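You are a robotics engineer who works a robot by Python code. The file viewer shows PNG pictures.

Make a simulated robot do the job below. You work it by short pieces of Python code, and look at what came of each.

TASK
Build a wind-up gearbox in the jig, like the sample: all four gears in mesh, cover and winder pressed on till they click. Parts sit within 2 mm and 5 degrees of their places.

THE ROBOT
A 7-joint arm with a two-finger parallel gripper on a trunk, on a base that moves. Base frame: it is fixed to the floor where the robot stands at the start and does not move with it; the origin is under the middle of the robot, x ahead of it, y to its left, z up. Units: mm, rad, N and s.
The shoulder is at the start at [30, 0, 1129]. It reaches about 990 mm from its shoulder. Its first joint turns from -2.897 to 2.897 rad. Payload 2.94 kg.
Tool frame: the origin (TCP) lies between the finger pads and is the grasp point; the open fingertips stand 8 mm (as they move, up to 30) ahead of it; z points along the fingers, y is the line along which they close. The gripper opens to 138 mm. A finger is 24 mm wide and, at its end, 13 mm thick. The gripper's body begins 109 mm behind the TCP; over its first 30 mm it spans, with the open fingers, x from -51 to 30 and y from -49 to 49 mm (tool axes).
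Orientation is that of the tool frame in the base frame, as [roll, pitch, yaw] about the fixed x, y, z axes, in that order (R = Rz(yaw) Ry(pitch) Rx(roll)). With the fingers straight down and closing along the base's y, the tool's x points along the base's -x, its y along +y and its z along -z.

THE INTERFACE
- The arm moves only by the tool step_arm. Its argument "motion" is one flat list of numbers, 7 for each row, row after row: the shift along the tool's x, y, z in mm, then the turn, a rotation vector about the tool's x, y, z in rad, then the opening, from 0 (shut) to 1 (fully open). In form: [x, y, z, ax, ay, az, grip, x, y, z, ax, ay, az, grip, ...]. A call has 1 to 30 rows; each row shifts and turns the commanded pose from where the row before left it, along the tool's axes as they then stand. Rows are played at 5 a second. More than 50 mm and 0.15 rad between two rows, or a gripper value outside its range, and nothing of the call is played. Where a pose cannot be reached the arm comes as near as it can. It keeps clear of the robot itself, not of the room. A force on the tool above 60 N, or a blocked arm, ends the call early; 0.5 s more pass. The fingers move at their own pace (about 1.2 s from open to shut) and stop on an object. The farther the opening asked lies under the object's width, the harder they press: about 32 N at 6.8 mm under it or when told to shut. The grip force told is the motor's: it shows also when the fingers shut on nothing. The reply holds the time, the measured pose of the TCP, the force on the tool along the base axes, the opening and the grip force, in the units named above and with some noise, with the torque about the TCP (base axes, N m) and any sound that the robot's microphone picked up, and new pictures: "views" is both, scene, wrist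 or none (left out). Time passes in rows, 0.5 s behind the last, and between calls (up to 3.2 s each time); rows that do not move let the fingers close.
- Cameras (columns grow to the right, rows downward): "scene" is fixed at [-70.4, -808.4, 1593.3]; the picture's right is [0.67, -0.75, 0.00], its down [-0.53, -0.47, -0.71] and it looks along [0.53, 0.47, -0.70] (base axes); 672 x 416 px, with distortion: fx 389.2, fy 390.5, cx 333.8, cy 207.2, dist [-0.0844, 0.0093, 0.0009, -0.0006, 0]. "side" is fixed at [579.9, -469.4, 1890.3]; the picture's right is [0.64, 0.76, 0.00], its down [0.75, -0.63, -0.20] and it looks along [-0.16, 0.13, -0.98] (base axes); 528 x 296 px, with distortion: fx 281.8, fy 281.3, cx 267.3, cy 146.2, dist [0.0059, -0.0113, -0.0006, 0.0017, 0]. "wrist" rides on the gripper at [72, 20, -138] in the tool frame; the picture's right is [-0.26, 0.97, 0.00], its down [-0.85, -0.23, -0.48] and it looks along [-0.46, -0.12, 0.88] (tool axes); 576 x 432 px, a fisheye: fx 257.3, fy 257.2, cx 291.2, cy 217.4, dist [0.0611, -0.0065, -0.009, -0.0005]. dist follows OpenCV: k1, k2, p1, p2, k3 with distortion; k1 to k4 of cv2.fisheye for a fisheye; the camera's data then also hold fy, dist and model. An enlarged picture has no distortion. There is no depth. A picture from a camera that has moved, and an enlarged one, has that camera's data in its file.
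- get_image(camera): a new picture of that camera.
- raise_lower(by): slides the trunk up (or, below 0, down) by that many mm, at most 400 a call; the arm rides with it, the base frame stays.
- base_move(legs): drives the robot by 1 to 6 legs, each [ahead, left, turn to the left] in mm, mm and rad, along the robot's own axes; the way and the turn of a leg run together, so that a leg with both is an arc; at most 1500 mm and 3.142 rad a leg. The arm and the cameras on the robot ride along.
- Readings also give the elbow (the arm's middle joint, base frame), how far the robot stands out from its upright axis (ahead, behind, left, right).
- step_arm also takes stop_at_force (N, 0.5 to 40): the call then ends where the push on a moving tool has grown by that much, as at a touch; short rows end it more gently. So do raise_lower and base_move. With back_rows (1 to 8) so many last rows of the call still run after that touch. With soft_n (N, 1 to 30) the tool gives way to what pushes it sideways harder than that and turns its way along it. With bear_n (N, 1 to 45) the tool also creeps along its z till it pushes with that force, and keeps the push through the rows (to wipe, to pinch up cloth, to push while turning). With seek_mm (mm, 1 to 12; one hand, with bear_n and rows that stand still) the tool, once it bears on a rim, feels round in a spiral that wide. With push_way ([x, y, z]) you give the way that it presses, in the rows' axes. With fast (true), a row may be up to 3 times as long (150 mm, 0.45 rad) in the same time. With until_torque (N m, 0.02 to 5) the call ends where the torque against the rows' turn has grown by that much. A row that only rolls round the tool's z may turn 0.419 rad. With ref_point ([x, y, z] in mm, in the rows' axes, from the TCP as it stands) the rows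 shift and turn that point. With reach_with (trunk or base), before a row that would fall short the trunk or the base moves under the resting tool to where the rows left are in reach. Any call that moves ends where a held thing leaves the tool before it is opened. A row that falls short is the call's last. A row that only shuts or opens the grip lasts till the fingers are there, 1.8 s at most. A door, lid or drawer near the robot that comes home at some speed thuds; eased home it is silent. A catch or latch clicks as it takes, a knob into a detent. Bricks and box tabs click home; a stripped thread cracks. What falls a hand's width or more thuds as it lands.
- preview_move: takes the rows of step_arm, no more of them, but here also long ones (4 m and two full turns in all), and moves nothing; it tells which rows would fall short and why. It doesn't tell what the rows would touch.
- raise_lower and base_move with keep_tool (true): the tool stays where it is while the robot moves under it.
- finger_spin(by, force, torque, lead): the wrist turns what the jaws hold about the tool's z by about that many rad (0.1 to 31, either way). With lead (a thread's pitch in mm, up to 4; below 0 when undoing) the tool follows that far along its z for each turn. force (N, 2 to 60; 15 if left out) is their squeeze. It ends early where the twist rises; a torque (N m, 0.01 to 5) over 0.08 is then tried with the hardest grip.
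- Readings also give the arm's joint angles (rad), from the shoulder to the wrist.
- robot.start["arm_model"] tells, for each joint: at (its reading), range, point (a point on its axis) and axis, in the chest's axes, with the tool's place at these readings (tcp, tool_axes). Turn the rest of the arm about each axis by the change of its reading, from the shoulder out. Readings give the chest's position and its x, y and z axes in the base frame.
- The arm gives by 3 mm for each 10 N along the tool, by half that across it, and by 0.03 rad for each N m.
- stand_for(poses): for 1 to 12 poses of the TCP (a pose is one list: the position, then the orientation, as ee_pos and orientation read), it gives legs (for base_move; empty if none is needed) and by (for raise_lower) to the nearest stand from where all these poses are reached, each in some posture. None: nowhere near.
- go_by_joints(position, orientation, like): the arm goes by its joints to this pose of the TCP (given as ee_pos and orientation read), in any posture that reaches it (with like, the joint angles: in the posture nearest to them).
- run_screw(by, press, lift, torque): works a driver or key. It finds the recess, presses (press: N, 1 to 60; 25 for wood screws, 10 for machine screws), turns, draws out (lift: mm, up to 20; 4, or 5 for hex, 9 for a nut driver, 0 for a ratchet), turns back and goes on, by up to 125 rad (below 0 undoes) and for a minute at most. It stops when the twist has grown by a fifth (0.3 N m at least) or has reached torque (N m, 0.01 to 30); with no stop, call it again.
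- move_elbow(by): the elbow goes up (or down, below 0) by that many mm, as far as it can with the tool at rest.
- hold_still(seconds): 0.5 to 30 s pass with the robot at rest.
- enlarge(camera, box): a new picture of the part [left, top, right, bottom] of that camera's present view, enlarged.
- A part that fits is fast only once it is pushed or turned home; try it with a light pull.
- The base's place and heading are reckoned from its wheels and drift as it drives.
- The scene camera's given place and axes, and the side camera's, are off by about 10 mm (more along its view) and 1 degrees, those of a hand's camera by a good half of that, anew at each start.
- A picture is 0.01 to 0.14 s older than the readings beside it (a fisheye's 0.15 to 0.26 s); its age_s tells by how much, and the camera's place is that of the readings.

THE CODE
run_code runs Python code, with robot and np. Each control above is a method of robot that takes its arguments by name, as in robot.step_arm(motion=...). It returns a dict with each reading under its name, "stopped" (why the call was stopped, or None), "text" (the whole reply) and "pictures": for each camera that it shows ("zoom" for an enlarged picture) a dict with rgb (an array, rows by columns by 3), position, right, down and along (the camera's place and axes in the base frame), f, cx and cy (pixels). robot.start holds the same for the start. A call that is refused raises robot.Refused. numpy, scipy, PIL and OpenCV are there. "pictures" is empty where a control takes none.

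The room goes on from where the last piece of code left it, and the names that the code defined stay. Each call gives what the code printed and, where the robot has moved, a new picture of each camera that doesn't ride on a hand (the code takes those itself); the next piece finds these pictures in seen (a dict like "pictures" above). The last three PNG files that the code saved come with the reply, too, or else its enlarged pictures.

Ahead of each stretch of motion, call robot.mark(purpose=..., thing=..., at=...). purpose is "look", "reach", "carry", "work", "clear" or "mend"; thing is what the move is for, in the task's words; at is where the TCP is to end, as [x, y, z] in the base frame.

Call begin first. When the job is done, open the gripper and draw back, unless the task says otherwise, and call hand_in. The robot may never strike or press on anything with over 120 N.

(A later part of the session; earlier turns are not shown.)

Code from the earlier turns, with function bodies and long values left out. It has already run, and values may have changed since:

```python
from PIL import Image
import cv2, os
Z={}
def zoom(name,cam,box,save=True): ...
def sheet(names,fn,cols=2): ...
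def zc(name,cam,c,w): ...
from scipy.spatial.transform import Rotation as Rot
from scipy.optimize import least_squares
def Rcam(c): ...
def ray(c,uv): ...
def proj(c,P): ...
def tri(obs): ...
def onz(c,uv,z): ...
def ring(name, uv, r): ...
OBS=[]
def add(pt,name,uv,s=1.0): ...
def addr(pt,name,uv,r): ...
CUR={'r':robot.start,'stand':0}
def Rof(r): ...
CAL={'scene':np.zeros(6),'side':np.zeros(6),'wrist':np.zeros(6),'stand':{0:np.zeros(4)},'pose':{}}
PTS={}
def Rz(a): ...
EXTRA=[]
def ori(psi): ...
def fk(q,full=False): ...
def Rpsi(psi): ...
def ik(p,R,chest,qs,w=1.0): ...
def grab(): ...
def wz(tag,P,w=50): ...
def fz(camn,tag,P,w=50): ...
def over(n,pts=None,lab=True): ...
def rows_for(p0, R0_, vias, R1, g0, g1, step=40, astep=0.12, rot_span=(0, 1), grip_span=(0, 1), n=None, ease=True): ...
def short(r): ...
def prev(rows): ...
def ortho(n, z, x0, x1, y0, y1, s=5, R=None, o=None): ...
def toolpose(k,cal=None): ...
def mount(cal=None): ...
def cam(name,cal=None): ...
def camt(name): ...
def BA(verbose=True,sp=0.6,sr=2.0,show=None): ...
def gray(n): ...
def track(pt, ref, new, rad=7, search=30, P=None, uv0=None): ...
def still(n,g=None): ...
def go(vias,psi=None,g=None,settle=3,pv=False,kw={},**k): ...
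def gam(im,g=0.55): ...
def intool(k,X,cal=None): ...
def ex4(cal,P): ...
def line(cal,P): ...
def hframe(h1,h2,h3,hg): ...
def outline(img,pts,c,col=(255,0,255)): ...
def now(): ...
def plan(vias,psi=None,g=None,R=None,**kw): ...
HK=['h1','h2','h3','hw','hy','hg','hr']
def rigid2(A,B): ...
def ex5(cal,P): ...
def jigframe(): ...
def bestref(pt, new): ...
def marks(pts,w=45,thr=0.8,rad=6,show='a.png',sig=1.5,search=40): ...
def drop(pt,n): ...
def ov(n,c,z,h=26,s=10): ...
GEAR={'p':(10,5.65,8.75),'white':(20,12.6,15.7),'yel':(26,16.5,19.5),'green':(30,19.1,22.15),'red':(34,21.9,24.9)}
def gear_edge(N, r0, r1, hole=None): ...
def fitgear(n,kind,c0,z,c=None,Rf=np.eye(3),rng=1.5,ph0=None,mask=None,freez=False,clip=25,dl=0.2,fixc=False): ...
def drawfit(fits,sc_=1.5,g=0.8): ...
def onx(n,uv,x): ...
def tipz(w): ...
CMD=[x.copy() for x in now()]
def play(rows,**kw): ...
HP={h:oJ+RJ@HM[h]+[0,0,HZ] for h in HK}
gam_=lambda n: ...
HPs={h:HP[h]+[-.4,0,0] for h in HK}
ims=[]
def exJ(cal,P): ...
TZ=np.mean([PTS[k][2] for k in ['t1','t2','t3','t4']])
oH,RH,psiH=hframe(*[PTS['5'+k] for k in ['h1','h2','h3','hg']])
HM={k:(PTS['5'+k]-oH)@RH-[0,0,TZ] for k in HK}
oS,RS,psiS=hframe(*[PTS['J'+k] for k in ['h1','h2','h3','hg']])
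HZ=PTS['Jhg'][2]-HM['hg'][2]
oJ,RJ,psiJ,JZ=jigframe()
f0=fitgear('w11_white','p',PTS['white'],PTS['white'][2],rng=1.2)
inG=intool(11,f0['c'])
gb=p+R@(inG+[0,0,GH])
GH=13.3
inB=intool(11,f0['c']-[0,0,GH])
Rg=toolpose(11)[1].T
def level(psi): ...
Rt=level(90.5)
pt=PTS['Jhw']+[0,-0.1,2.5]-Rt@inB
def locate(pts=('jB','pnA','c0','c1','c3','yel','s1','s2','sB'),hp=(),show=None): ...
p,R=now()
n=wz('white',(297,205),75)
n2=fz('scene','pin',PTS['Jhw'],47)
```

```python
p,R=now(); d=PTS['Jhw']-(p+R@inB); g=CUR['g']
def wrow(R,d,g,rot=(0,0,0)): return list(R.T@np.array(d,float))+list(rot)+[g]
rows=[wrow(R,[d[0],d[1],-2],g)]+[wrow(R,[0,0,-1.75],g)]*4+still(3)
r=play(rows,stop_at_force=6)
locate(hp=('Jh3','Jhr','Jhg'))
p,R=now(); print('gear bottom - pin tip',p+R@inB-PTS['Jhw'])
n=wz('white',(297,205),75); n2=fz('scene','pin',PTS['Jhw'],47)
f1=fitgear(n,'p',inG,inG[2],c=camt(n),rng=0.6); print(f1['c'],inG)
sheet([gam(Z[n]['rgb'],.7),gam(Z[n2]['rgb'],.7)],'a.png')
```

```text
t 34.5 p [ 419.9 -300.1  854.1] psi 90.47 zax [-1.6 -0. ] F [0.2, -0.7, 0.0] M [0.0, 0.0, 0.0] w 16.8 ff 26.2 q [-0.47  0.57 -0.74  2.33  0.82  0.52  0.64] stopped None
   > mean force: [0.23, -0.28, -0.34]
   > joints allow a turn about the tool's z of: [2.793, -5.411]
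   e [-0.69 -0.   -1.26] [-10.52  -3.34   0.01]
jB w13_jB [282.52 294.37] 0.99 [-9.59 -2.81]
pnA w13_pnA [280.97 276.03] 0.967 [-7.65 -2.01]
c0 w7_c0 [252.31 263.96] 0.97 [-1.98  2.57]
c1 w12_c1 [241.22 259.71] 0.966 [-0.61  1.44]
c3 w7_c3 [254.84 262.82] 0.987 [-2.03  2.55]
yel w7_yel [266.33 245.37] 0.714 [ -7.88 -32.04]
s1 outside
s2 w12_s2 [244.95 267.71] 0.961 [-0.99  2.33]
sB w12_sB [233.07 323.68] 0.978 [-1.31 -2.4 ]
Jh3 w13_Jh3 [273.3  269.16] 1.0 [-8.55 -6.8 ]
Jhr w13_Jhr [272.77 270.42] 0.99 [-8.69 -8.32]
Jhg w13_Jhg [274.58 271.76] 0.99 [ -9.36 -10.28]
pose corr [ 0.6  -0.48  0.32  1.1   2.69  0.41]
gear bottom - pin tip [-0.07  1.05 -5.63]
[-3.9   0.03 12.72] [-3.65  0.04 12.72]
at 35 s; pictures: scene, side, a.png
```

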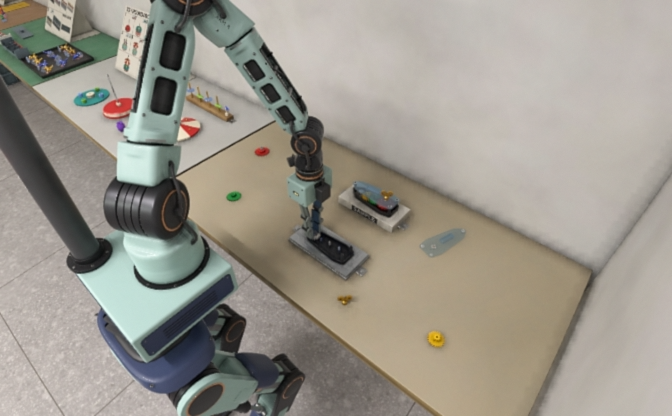

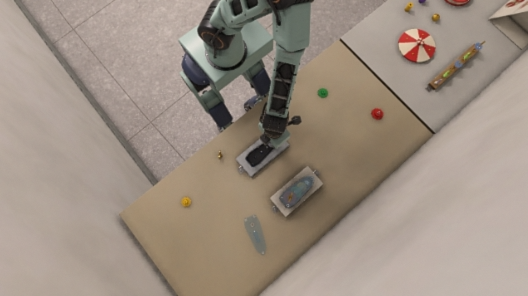

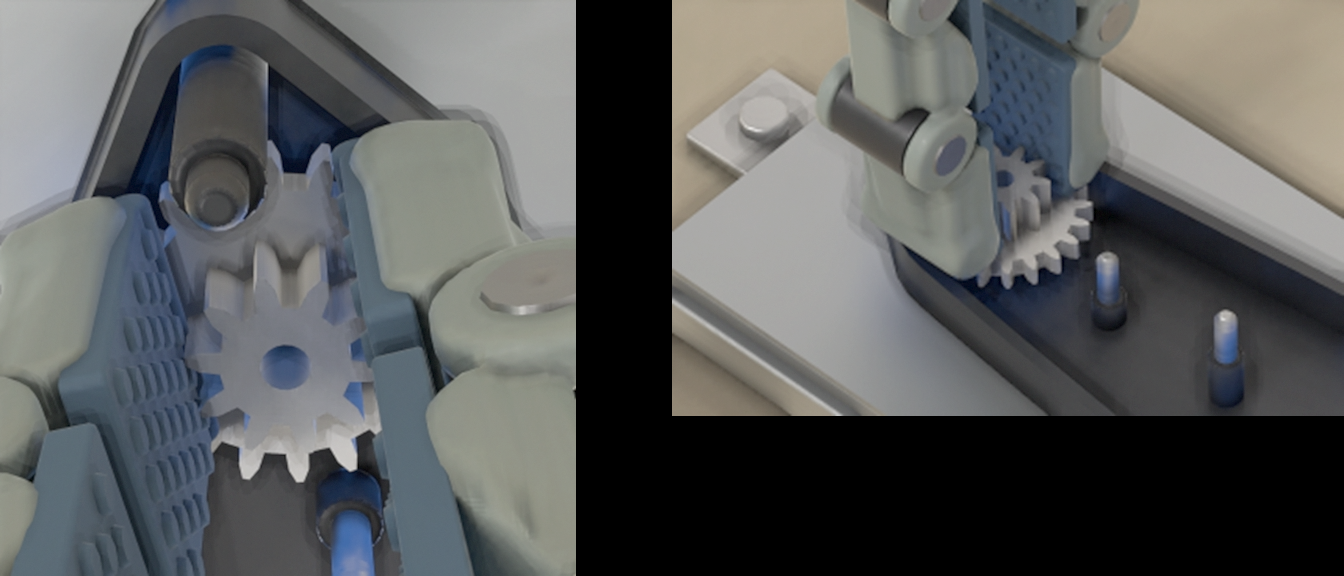

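```python
OBS[:]=[o for o in OBS if not(o[0].startswith('J') and o[1].startswith('w14_'))]
OBS[:]=[o for o in OBS if not(o[1] in('w13_s1',))]
fy=fitgear('w1_yel','p',PTS['yel'],PTS['yel'][2],rng=0.6,dl=0.3); fy2=fitgear('sc_yel','p',PTS['yel'],PTS['yel'][2],rng=0.6,dl=0.3); print(fy['ph'],fy['score'],fy2['ph'],fy2['score'])
def graspsi(ph,near):
    a=ph+18+90; return a+36*np.round((near-a)/36)
psi=graspsi(fy2['ph'],100); print(psi)
def plan(vias,psi=None,g=None,R=None,cmd=False,**kw):
    p,R0_=CMD if cmd else now()
    R1=R if R is not None else (R0_ if psi is None else Rpsi(psi))
    return rows_for(p,R0_,vias,R1,CUR['g'],CUR['g'] if g is None else g,**kw)
p,R=now(); Y=PTS['yel'].copy()
robot.mark(purpose='clear',thing='white gear',at=list(p+[0,0,40]))
play([[0,0,0,0,0,0,0.17],[0,0,0,0,0,0,0.17],[0,0,-6,0,0,0,0.17],[0,0,-14,0,0,0,0.18],[0,0,-20,0,0,0,0.2]])
robot.mark(purpose='reach',thing='yellow gear',at=[Y[0],Y[1],Y[2]+13.6])
go([[p[0],p[1]-30,925],[Y[0],Y[1],925],[Y[0],Y[1],868]],psi=psi,g=0.24,pv=True,step=45,cmd=True,rot_span=(0,0.8))
grab()
Image.fromarray(Z['w%d_full'%CUR['pose']]['rgb']).resize((1152,864)).save('w.png')
n=fz('scene','house',oJ+[0,10,HZ+15],70);n2=fz('side','house',oJ+[0,10,HZ+15],64);n3=fz('scene','pin',PTS['Jhw'],47)
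sheet([gam(Z[k]['rgb'],.7) for k in (n,n2,n3)],'a.png');print(n,n2,n3)
```

```text
-11.43182134140578 0.6024277480363075 -11.608189838190135 0.7555825980092195
96.39181016180987
t 36.4 p [ 419.7 -298.   895.4] psi 90.47 zax [-2.6  4. ] F [0.4, -0.2, 0.5] M [0.0, 0.02, -0.02] w 27.6 ff 0.0 q [-0.6   0.47 -0.88  2.33  0.67  0.61  0.77] stopped None
   > joints allow a turn about the tool's z of: [2.618, -5.411]
   e [-1.09  2.52  0.05] [-6.53 -2.31  0.01]
15 rows: every row is in reach
t 39.6 p [ 383.7 -697.3  869.9] psi 96.37 zax [-0.4 -2.1] F [0.6, -0.5, 0.2] M [0.05, 0.01, 0.03] w 32.7 ff 0.1 q [ 0.51  0.91 -0.73  1.59  0.71  0.93 -0.02] stopped None
   > mean force: [0.24, 0.0, -0.11]
   > joints allow a turn about the tool's z of: [3.316, -4.189]
   e [0.06 1.4  1.9 ] [-2.05  0.37 -0.36]
sc16_house sd16_house sc16_pin
at 40 s; pictures: scene, side, w.png, a.png
```

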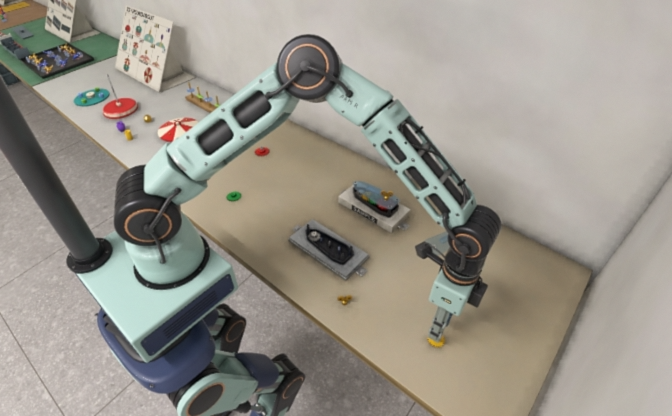

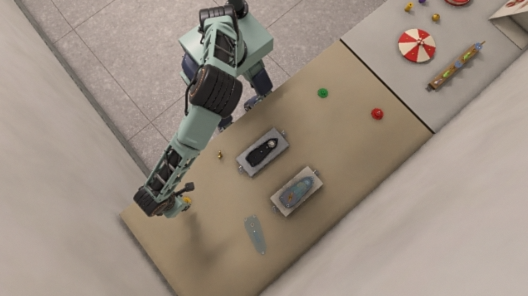

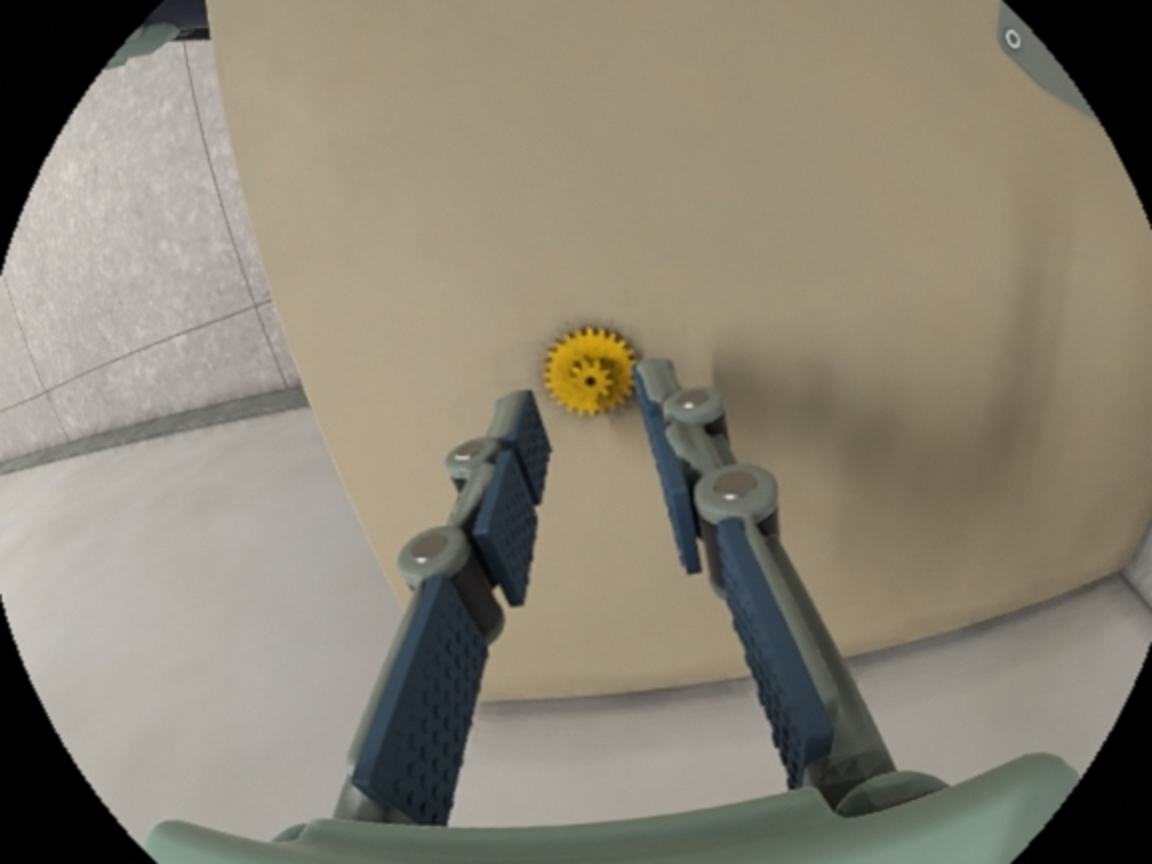

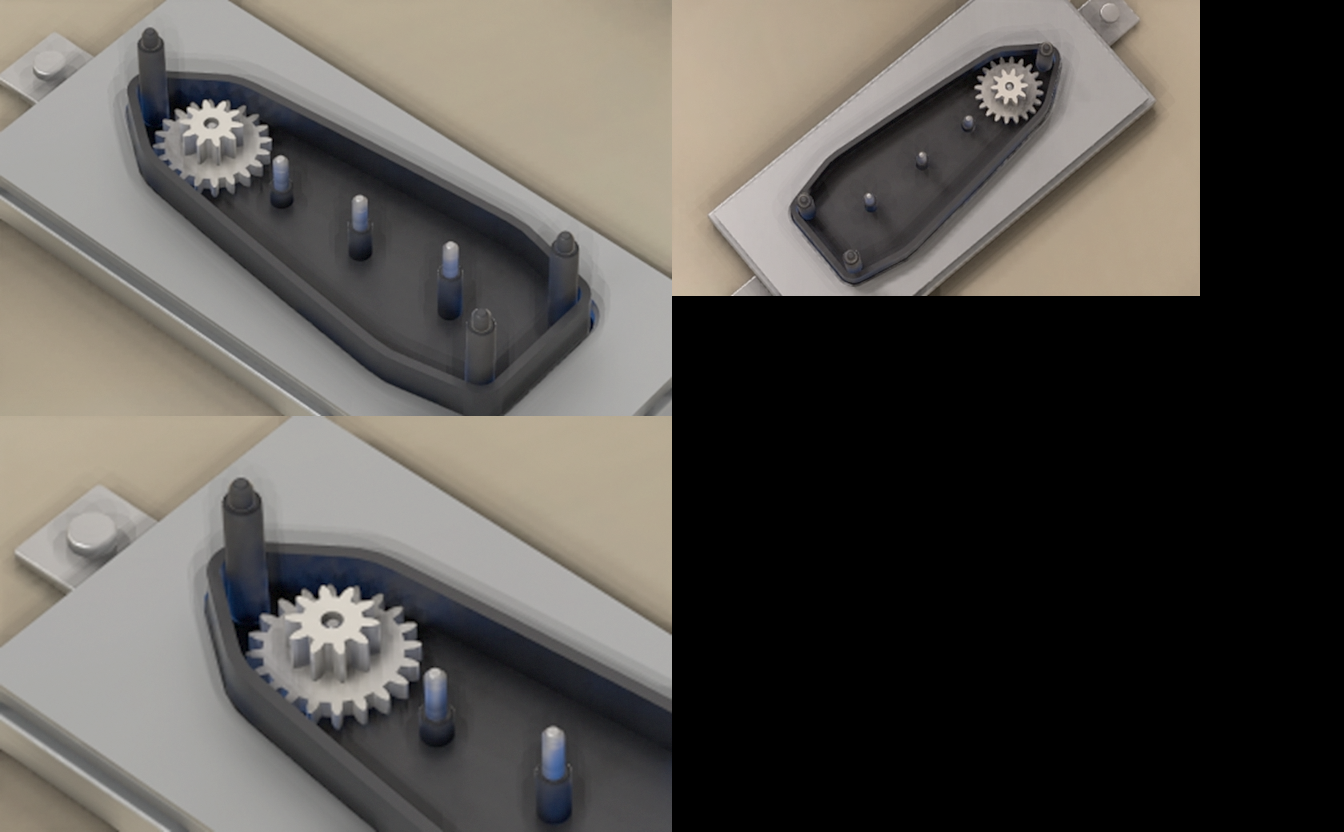

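```python
def housepose(pairs,hs):
    # planar shift and turn of the housing since it was set in, from the fixed cameras
    ob=[]
    for ref,new in pairs:
        for h in hs:
            uv,mx,d=track('J'+h,ref,new,rad=4,search=12)
            if mx>0.85: ob.append((h,cam(new),uv,proj(cam(ref),PTS['J'+h])[0]-[o[2] for o in OBS if o[0]=='J'+h and o[1]==ref][0]))
    def P(x,h): return PTS['Jhg']+Rz(x[2]/1000)@(PTS['J'+h]-PTS['Jhg'])+[x[0],x[1],0]
    s=least_squares(lambda x:np.concatenate([proj(c,P(x,h))[0]-uv-b for h,c,uv,b in ob]),np.zeros(3),loss='soft_l1',f_scale=.5)
    print('housing shift',s.x,'n',len(ob),'rms',np.sqrt((s.fun**2).mean()).round(2))
    return {h:P(s.x,h) for h in HK}
HP=housepose([('sc10_house','sc16_house'),('sd10_house','sd16_house')],['h1','h2','h3','hy','hg','hr'])
fa=fitgear('sc16_pin','p',HP['hw'],HZ+17.6,rng=0.9,dl=.3); fb=fitgear('sd16_house','p',HP['hw'],HZ+17.6,rng=0.9,dl=.4)
print('white top',tri([(cam(fa['n']),fa['uvc']),(cam(fb['n']),fb['uvc'])])[0]-[0,0,HZ],HP['hw'],fa['ph'],fb['ph'])
marks(['c3','t1','t4'],show=None,thr=0.85)
n=wz('yel',PTS['yel']-[0,0,5],60); BA(False)
f1=fitgear(n,'p',PTS['yel'],PTS['yel'][2],rng=2.1); add('yel',n,f1['uvc'],1); BA(False); print(CAL['pose'][CUR['pose']])
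f1=fitgear(n,'p',PTS['yel'],PTS['yel'][2],rng=0.3); f2=fitgear(n,'yel',f1['c'],TZ+4,rng=0.6)
sheet([drawfit([f1,f2],1.3),drawfit([fa],1.3)],'a.png')
```

```text
housing shift [ 0.    1.02 -1.29] n 11 rms 0.37
white top [ 420.19 -304.32   17.55] [ 420.62 -304.3   834.03] -17.673164398111837 -17.68540546740803
c3 sc_cover [212.96 416.08] 0.974 [ 6.94 -4.12]
t1 sd_tc1 [305.88 245.45] 0.349 [  5.02 -25.24]
t4 w1_t4 [368.51 285.78] 0.956 [9.18 5.57]
[-0.05 -0.01 -0.73  0.01  1.8  -0.04]
w16_yel [ 383.69 -698.69  820.45] phase -11.38 score 0.83
w16_yel [ 383.44 -698.77  810.95] phase 2.72 score 0.31
sc16_pin [ 420.17 -304.39  835.14] phase -17.67 score 0.61
at 40 s; pictures: a.png
```

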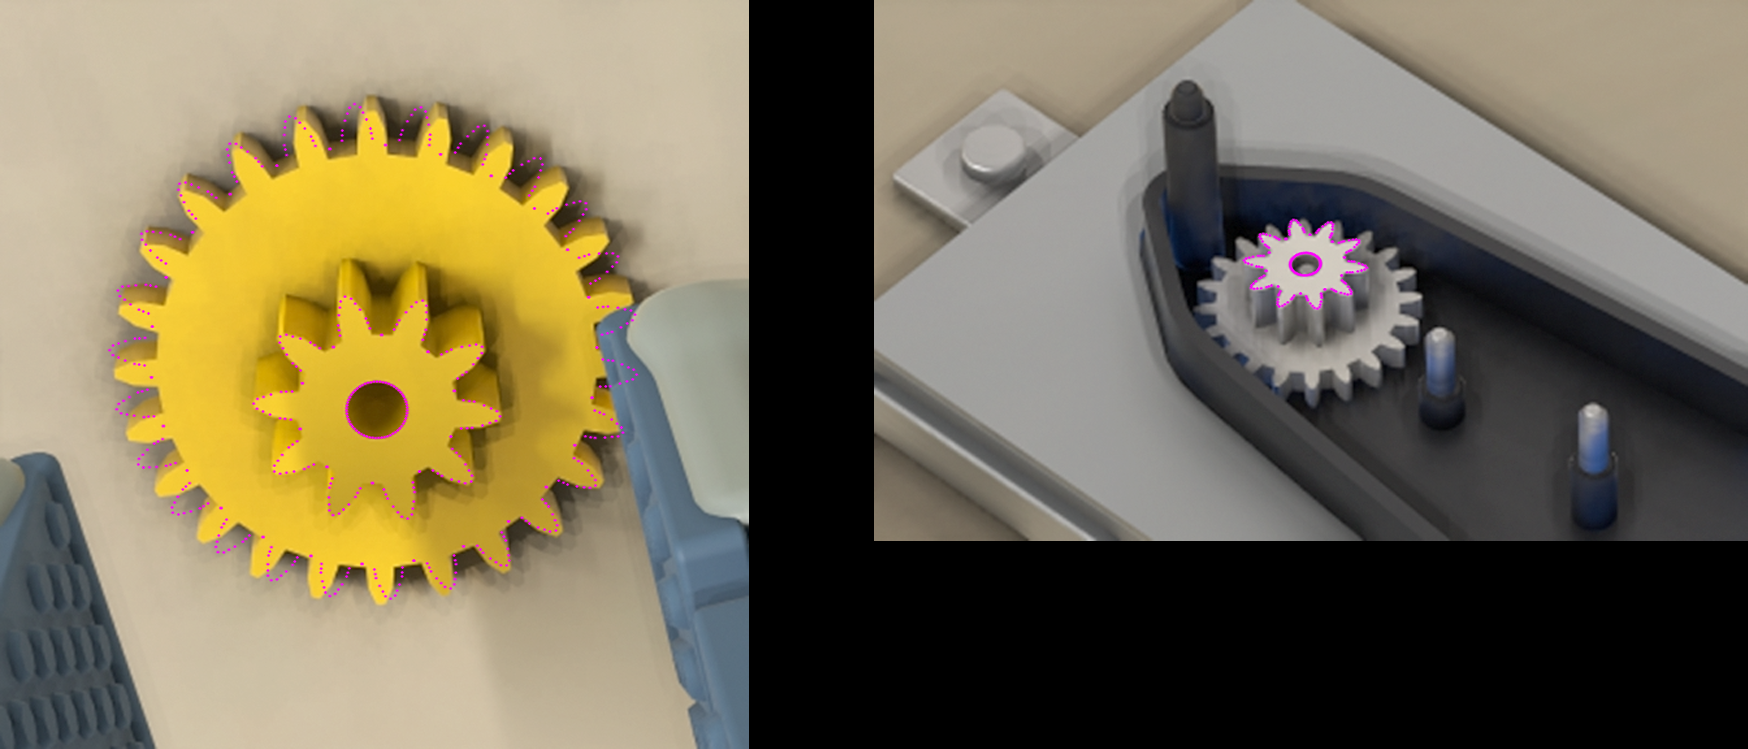

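```python
for kind,n,c0,Ns in [('yel','w16_yel',f1['c'],(23,24,25)),('green','w3_green',PTS['green'],(27,28,29,30)),('red','w4_red',PTS['red'],(31,32,33,34))]:
    best=None
    for N in Ns:
        GEAR[kind]=(N,)+GEAR[kind][1:]; f=fitgear(n,kind,c0,TZ+4,rng=0.3); print(kind,N,round(f['score'],2),f['ph'],f['c'])
        if best is None or f['score']>best[0]: best=(f['score'],N)
    GEAR[kind]=(best[1],)+GEAR[kind][1:]
print(GEAR)
f2=fitgear('w16_yel','yel',f1['c'],TZ+4,rng=0.3)
fg=fitgear('w3_green','green',PTS['green'],TZ+4,rng=0.3); fgp=fitgear('w3_green','p',PTS['green'],PTS['green'][2],rng=0.3); fr=fitgear('w4_red','red',PTS['red'],TZ+4,rng=0.3)
sheet([drawfit([f1,f2],1),drawfit([fg,fgp],1),drawfit([fr],1)],'a.png',3)
```

```text
yel 23 0.33 2.8594915328794785 [ 383.43 -698.25  810.95]
yel 24 0.62 -7.077725943626106 [ 383.6  -699.24  810.95]
yel 25 0.43 3.696757690042438 [ 383.68 -698.55  810.95]
green 27 0.34 3.8443083756798186 [388.11  -1.77 810.95]
green 28 0.68 0.09701201684400651 [388.35  -0.64 810.95]
green 29 0.4 3.880149040017785 [388.63  -1.54 810.95]
green 30 0.29 -4.992309118239778 [388.72  -2.24 810.95]
red 31 0.38 -0.9965076630497745 [596.79 107.2  810.95]
red 32 0.73 -2.583523315427632 [596.18 108.12 810.95]
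red 33 0.33 0.5899804933542301 [596.42 107.17 810.95]
red 34 0.27 -1.9060578421130066 [596.24 107.61 810.95]
{'p': (10, 5.65, 8.75), 'white': (20, 12.6, 15.7), 'yel': (24, 16.5, 19.5), 'green': (28, 19.1, 22.15), 'red': (32, 21.9, 24.9)}
w16_yel [ 383.69 -698.69  820.45] phase -11.38 score 0.83
w16_yel [ 383.6  -699.24  810.95] phase -7.08 score 0.62
w3_green [388.35  -0.64 810.95] phase 0.10 score 0.68
w3_green [388.44  -1.81 820.45] phase -3.67 score 0.64
w4_red [596.18 108.12 810.95] phase -2.58 score 0.73
at 40 s; pictures: a.png
```

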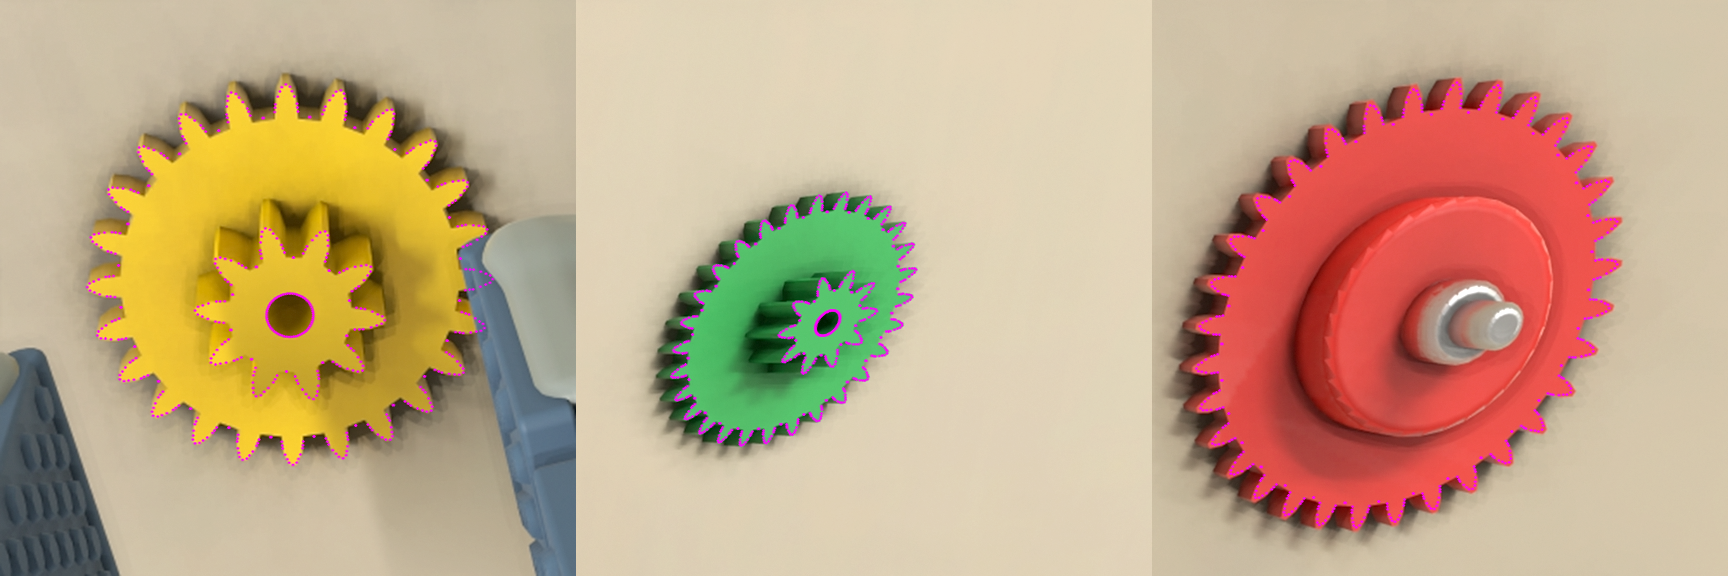

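```python
GH=13.05; WT=8.05; HZ0=HZ+0.4
Y=f1['c'].copy(); psi=graspsi(f1['ph'],100)
tgt=[Y[0],Y[1],Y[2]-5.2+tipz(16.8)]
robot.mark(purpose='reach',thing='yellow gear',at=tgt)
rows=plan([tgt],psi=psi,g=0.21,step=13)
rows+=still(1,0.21)+[[0,0,0,0,0,0,0.05]]+still(2,0.05)
play(rows); grab()
marks(['c3','t4'],show=None,thr=0.85)
BA(False); k=CUR['pose']; print(CAL['pose'].get(k),now()[0]-tgt)
n=wz('yel',Y-[0,0,4],66)
f1=fitgear(n,'p',Y,PTS['yel'][2],rng=2.1); f2=fitgear(n,'yel',f1['c'],PTS['yel'][2]-WT,rng=0.3)
Image.fromarray(drawfit([f1,f2])).save('a.png'); print(intool(k,f1['c']))
```

```text
t 41.7 p [ 383.3 -699.8  833.3] psi 96.43 zax [ 4.6 -8.5] F [-0.5, -0.3, 0.6] M [0.03, 0.0, 0.02] w 16.8 ff 31.7 q [ 0.54  0.96 -0.68  1.59  0.75  0.86 -0.05] stopped None
   > mean force: [-0.15, -0.04, 0.08]
   > joints allow a turn about the tool's z of: [3.316, -4.189]
   e [-0.45  0.2  -0.33] [-10.58  -2.42  -3.65]
c3 sc_cover [417.81 310.94] 0.967 [-9.25  6.6 ]
t4 outside
[ 0.21  0.19  0.33  0.53 -0.77  0.11] [-0.18 -0.92 -1.16]
w17_yel [ 383.59 -698.96  820.36] phase -11.43 score 0.75
w17_yel [ 383.58 -699.25  812.31] phase -7.17 score 0.32
[ 0.75  0.09 13.27]
at 42 s; pictures: scene, side, a.png
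```

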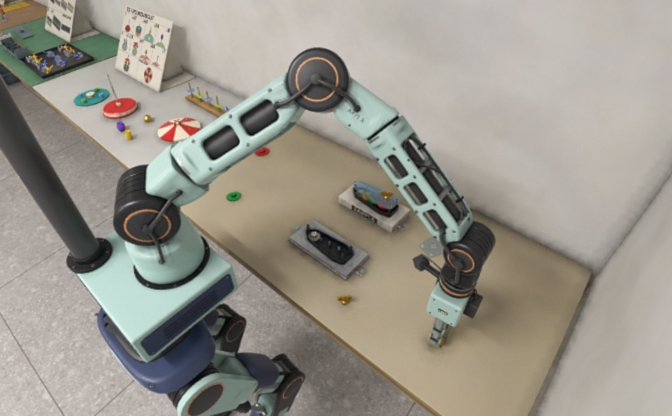

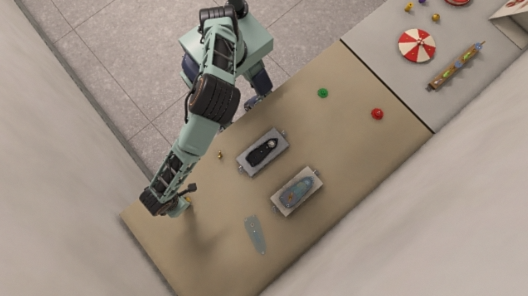

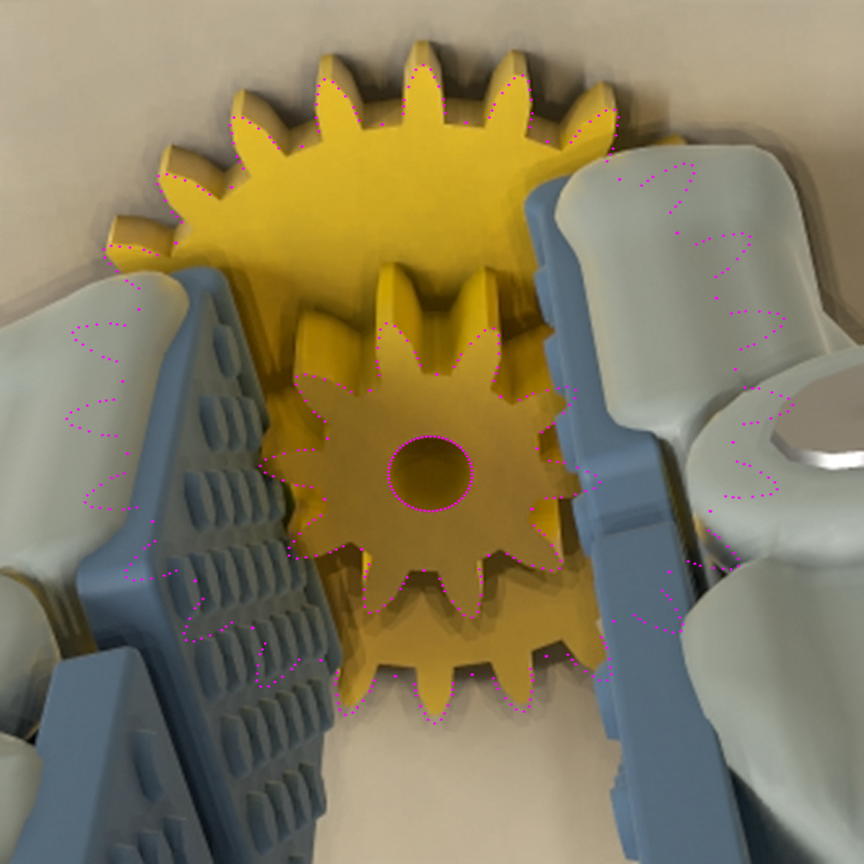

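```python
def hold(k,c,phw):
    global inG,inB,Rg,PHW
    inG=intool(k,c); inB=intool(k,c-[0,0,GH]); Rg=toolpose(k)[1].T; PHW=phw
def meshturn(N,phw,php,pin,prev):
    # turn (deg) of the held wheel that makes it mesh with the pinion on the pin before
    d=pin-prev; a=np.degrees(np.arctan2(d[1],d[0]))
    dp=(php-a+18)%36-18                    # pinion tooth, off the line of centres
    want=a+180-dp*10/N+180/N; pit=360/N    # a wheel tooth belongs here
    return (want-phw+pit/2)%pit-pit/2,pit
hold(CUR['pose'],f1['c'],-7.12)
turn,pit=meshturn(24,PHW,-17.68,HP['hy'],HP['hw']); print(turn)
Rt=Rz(np.radians(turn))@Rg.T
EJ=(np.array([0,-1,-1.3]),np.array([-10,-2.5,0.])/1000)
def gocmd(vias,pt,Rt,e=EJ,**k):
    return go(list(vias)+[pt-e[0]],R=Rot.from_rotvec(-e[1]).as_matrix()@Rt,cmd=True,**k)
pt=HP['hy']+[0,0,7]-Rt@inB; print(pt)
robot.mark(purpose='carry',thing='yellow gear',at=list(pt-[0,0,17]))
p,R=now()
gocmd([[p[0],p[1],920],[pt[0],pt[1],925]],pt,Rt,pv=True,step=45)
locate(show='b.png')
p,R=now(); print('gear bottom - pin tip',p+R@inB-HP['hy'],'turn left',1000*Rot.from_matrix(Rt@R.T).as_rotvec())
n=wz('gear',(297,205),100); n2=fz('scene','pin',HP['hy'],55)
f=fitgear(n,'p',inG,inG[2],c=camt(n),rng=0.3); print(f['c'],inG)
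sheet([gam(over(n,HP),.7),gam(over(n2,HP),.7)],'a.png')
```

```text
0.03738293019583239
[ 420.71 -330.35  872.24]
15 rows: every row is in reach
t 44.8 p [ 422.7 -327.7  874. ] psi 96.37 zax [ 3.2 -5.7] F [-0.3, 0.6, 0.1] M [0.0, -0.01, -0.04] w 16.8 ff 30.5 q [-0.43  0.52 -0.77  2.31  0.71  0.55  0.56] stopped None
   > mean force: [0.15, -0.17, -0.5]
   > joints allow a turn about the tool's z of: [2.793, -5.236]
   e [1.99 1.65 0.46] [-7.66 -0.39 -1.76]
jB w12_jB [296.62 313.46] 0.959 [2.46 9.95]
pnA w7_pnA [333 264] 0.651 [ 39.8  -16.45]
c0 w6_c0 [256.37 266.79] 0.981 [-4.05  1.97]
c1 w12_c1 [247.04 264.21] 0.99 [-2.28  1.85]
c3 w6_c3 [258.91 266.28] 0.991 [-3.23  1.45]
yel w6_yel [242 285] 0.313 [-40.    20.21]
s1 w12_s1 [388.79 519.78] 0.924 [-4.11  2.11]
s2 w12_s2 [248.03 272.2 ] 0.983 [-7.19  2.05]
sB w2_smpB [229.64 335.56] 0.93 [-7.51  8.09]
pose corr [0.08 0.49 0.57 1.3  0.2  0.73]
gear bottom - pin tip [2.   3.24 9.33] turn left [-3.64 -2.3   1.04]
[ 0.81  0.03 13.27] [ 0.75  0.09 13.27]
  w18_gear hw 231.4 58.3
  w18_gear hy 262.3 258.9
  w18_gear hg 293.4 461.9
  sc18_pin h1 170.0 47.2
  sc18_pin h3 590.8 404.3
  sc18_pin hw 248.6 165.9
  sc18_pin hy 335.7 208.0
  sc18_pin hg 435.9 258.6
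  sc18_pin hr 550.8 317.1
at 45 s; pictures: scene, side, b.png, a.png
```

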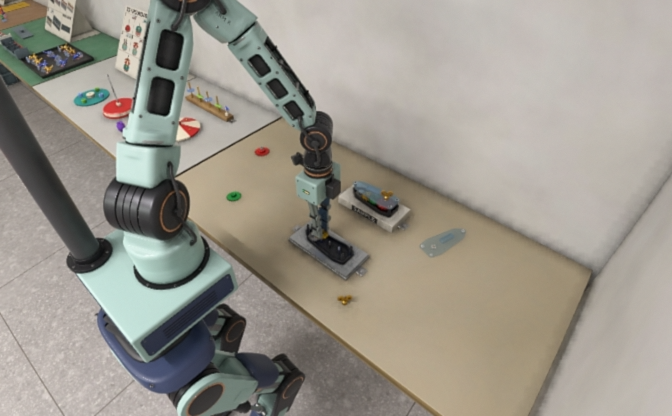

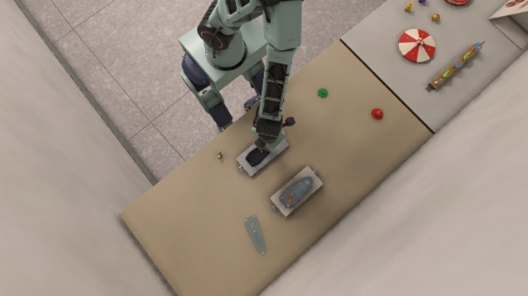

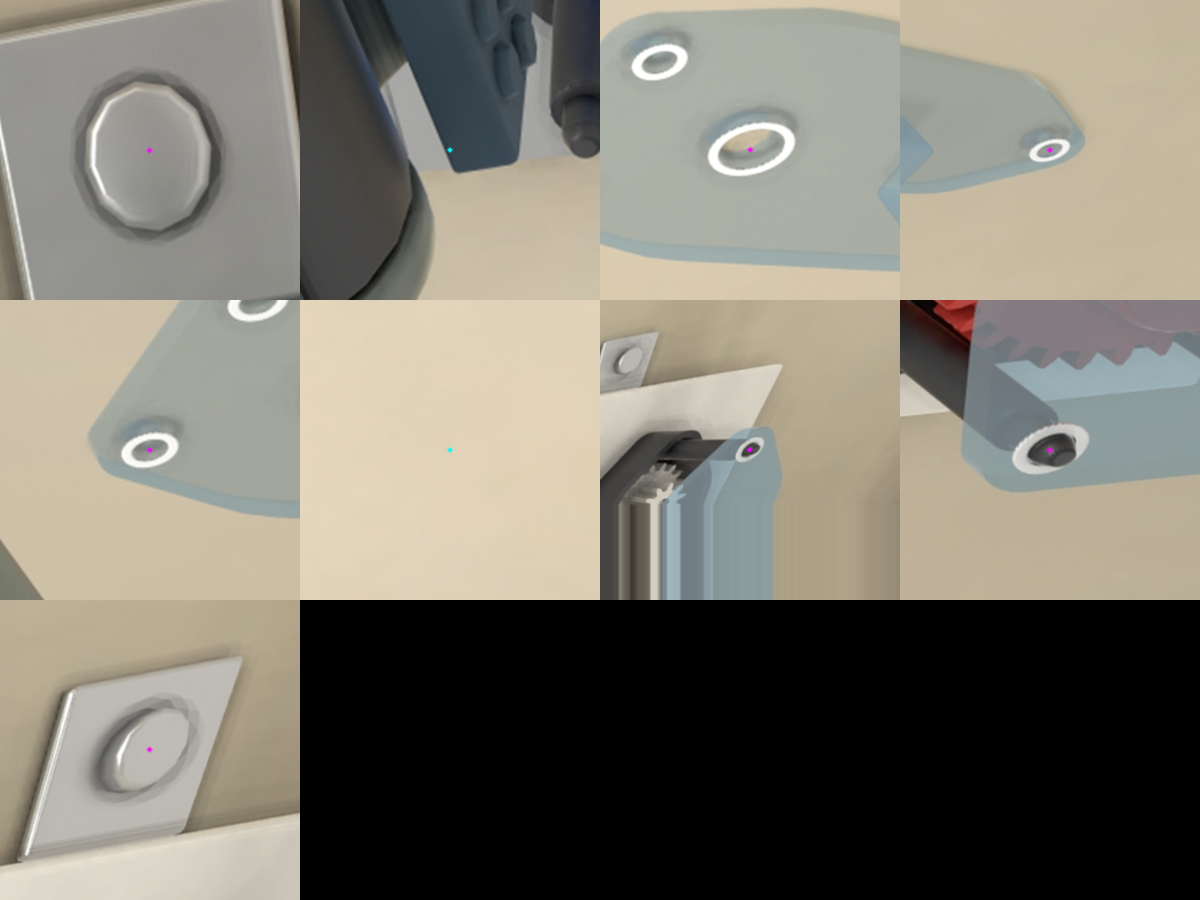

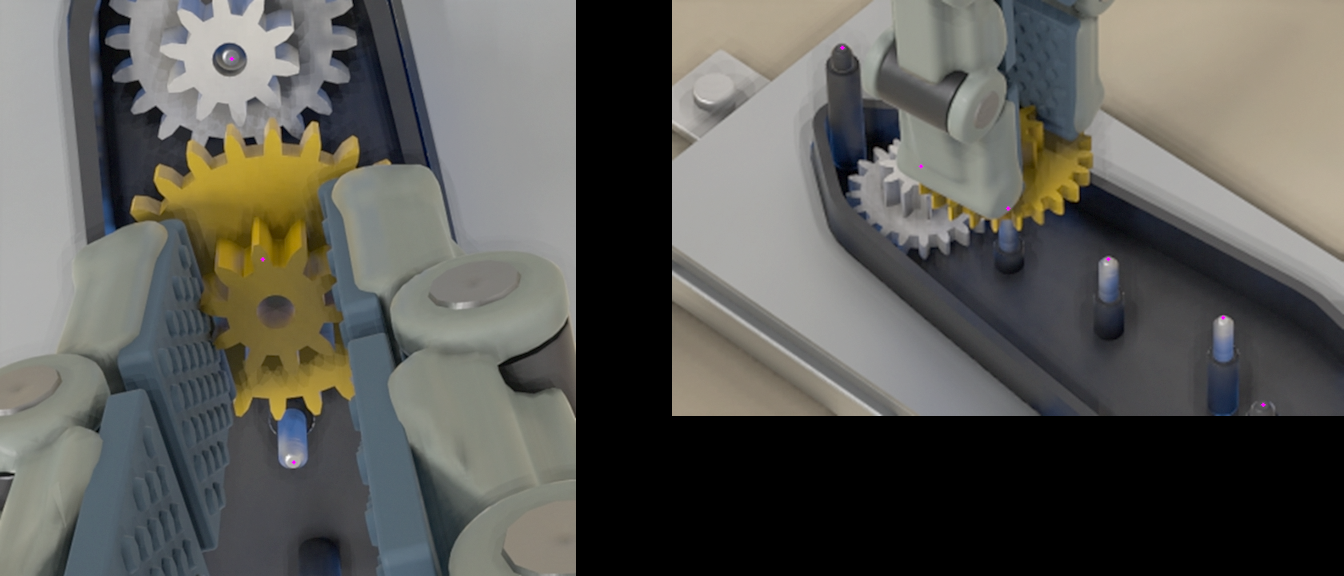

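```python
LM=('jB','c0','c1','c3','s1','s2','sB')
def state(pinkey,tag='gear',w=100):
    locate(pts=LM)
    p,R=now(); off=p+R@inB-HP[pinkey]; print('part bottom - pin tip',off,'turn left',1000*Rot.from_matrix(Rt@R.T).as_rotvec())
    n=wz(tag,(297,205),w); n2=fz('scene','pin',HP[pinkey],55)
    sheet([gam(over(n,HP,False),.7),gam(over(n2,HP,False),.7)],'a.png')
    return off
def quiet(f,*a,**k):
    import io,contextlib
    with contextlib.redirect_stdout(io.StringIO()): return f(*a,**k)
def locate(pts=LM,show=None):
    n0=len(OBS); quiet(marks,list(pts),show=show); BA(False); print(len(OBS)-n0,'marks; pose corr',CAL['pose'].get(CUR['pose']))
pt=HP['hy']+[0,0,2.2]-Rt@inB
go([pt],R=Rt,n=2,settle=3)
off=state('hy')
```

```text
t 45.9 p [ 418.7 -331.2  866.6] psi 96.49 zax [ 3.3 -5.7] F [0.1, 0.5, -0.3] M [0.0, 0.0, -0.02] w 16.8 ff 31.3 q [-0.41  0.54 -0.76  2.32  0.75  0.54  0.52] stopped None
   > mean force: [-0.09, 0.07, -0.24]
   > joints allow a turn about the tool's z of: [2.967, -5.236]
   e [0.05 1.26 0.21] [-4.02  1.91 -0.8 ]
7 marks; pose corr [ 0.2   0.38  0.15  0.87  0.39 -0.53]
part bottom - pin tip [-1.88 -0.38  1.51] turn left [-3.21 -2.49  0.3 ]
at 46 s; pictures: scene, side, a.png
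```

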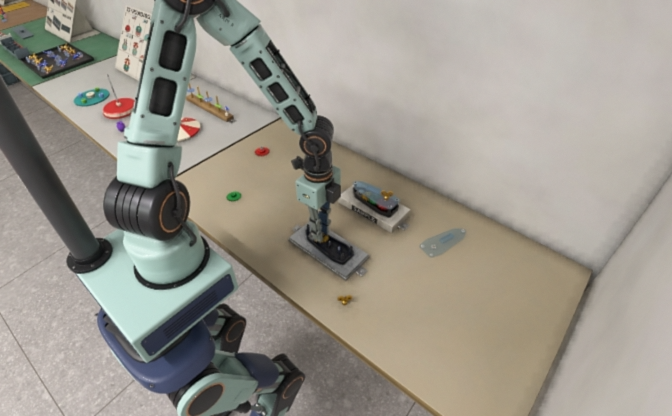

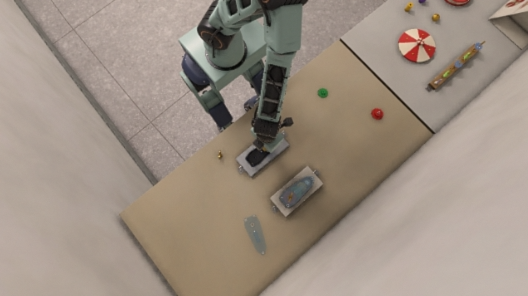

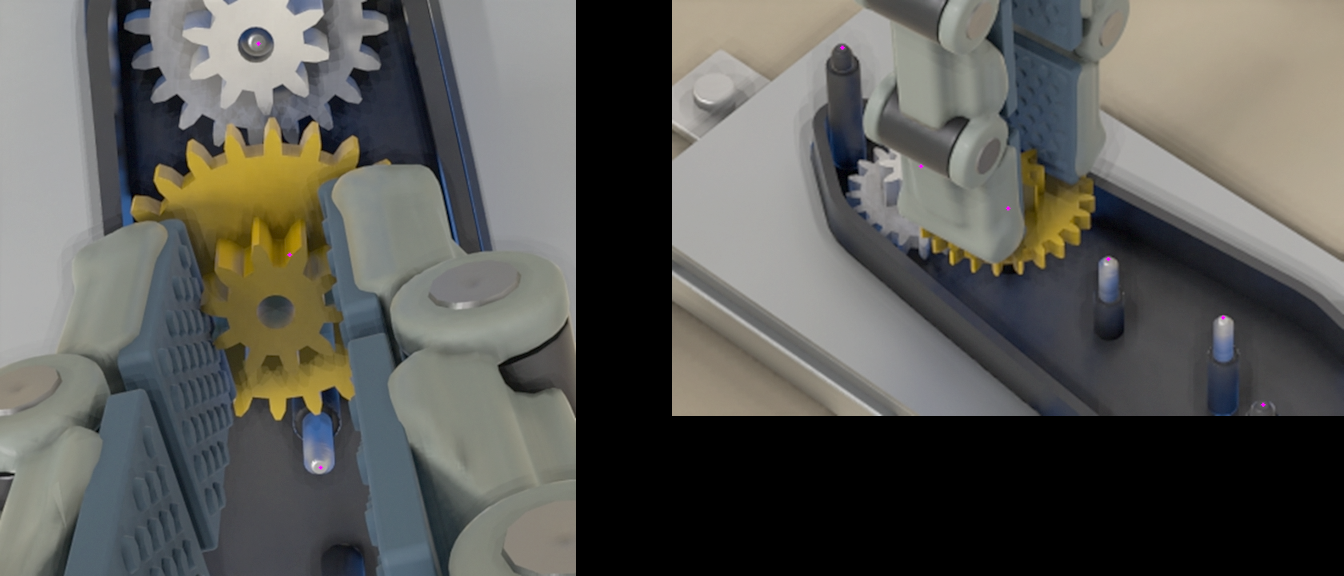

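```python
p,R=now(); g=CUR['g']
play([wrow(R,[1.15,0.25,-0.3],g)]+still(2))
off=state('hy')
```

```text
t 46.6 p [ 421.1 -331.2  866.5] psi 96.49 zax [ 1.3 -5.9] F [-1.2, 0.7, 0.3] M [-0.03, 0.01, -0.01] w 16.8 ff 30.5 q [-0.4   0.54 -0.76  2.32  0.75  0.54  0.51] stopped None
   > mean force: [-0.06, 0.11, -0.22]
   > joints allow a turn about the tool's z of: [2.967, -5.236]
   e [1.3  1.01 0.41] [-4.25  3.9  -0.81]
7 marks; pose corr [-0.55  0.1  -0.54  1.41  0.82 -0.69]
part bottom - pin tip [-0.3  -0.66  0.73] turn left [-3.53 -4.9   0.47]
at 47 s; pictures: scene, side, a.png
```

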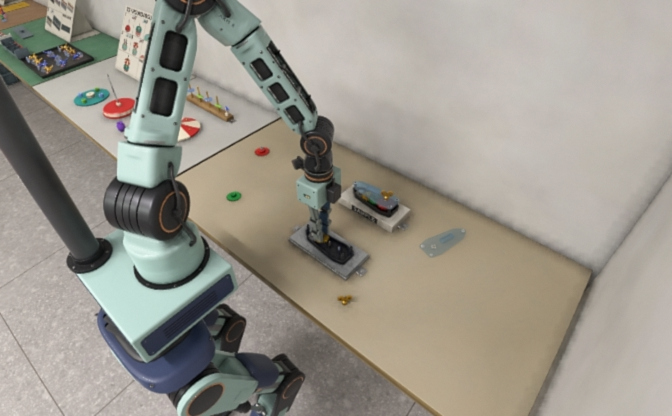

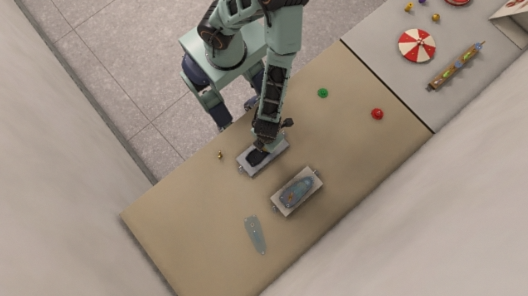

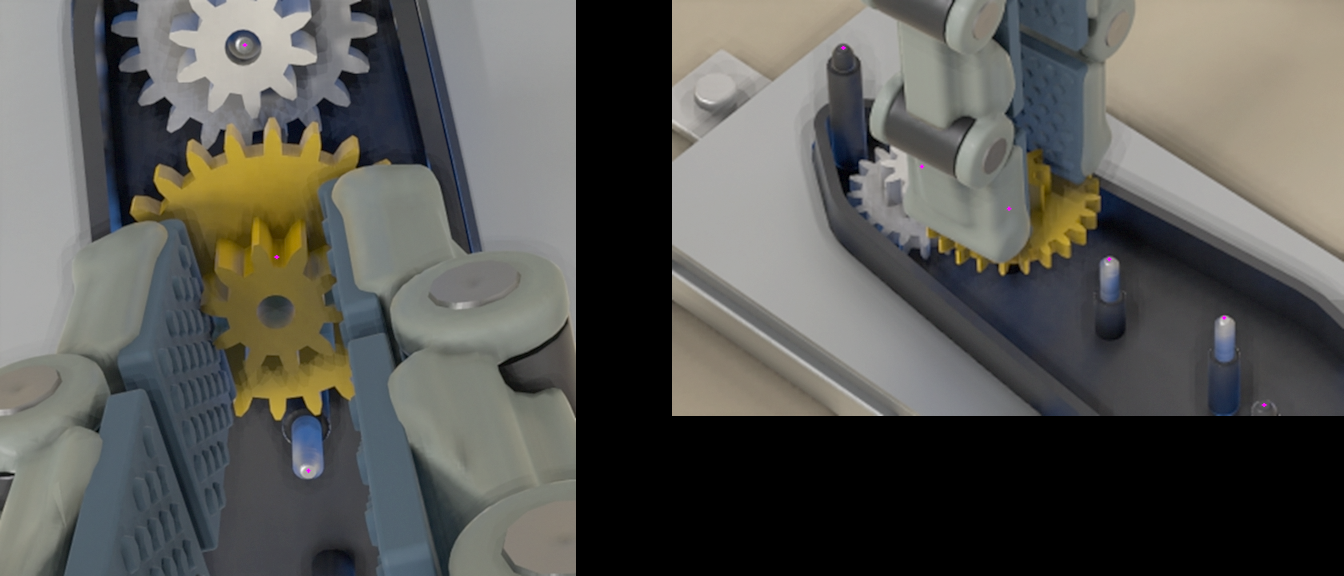

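```python
p,R=now(); g=CUR['g']
r=play([wrow(R,[0.1,0.4,-1.2],g)]+[wrow(R,[0,0,-1.6],g)]*6+still(2),stop_at_force=6)
off=state('hy')
```

```text
t 48.6 p [ 419.9 -330.6  855.2] psi 96.37 zax [ 1.3 -5.9] F [0.1, -0.8, -0.3] M [0.0, 0.0, 0.01] w 16.8 ff 30.6 q [-0.37  0.56 -0.72  2.32  0.79  0.51  0.48] stopped None
   > mean force: [-0.05, -0.11, -0.08]
   > joints allow a turn about the tool's z of: [2.967, -5.236]
   e [-0.05  1.17 -0.1 ] [-4.24  3.9  -2.81]
6 marks; pose corr [ 0.39 -0.53 -0.27  0.57 -0.04  0.74]
part bottom - pin tip [ -0.53  -0.71 -10.31] turn left [-2.69 -4.05  1.04]
at 49 s; pictures: scene, side, a.png
```

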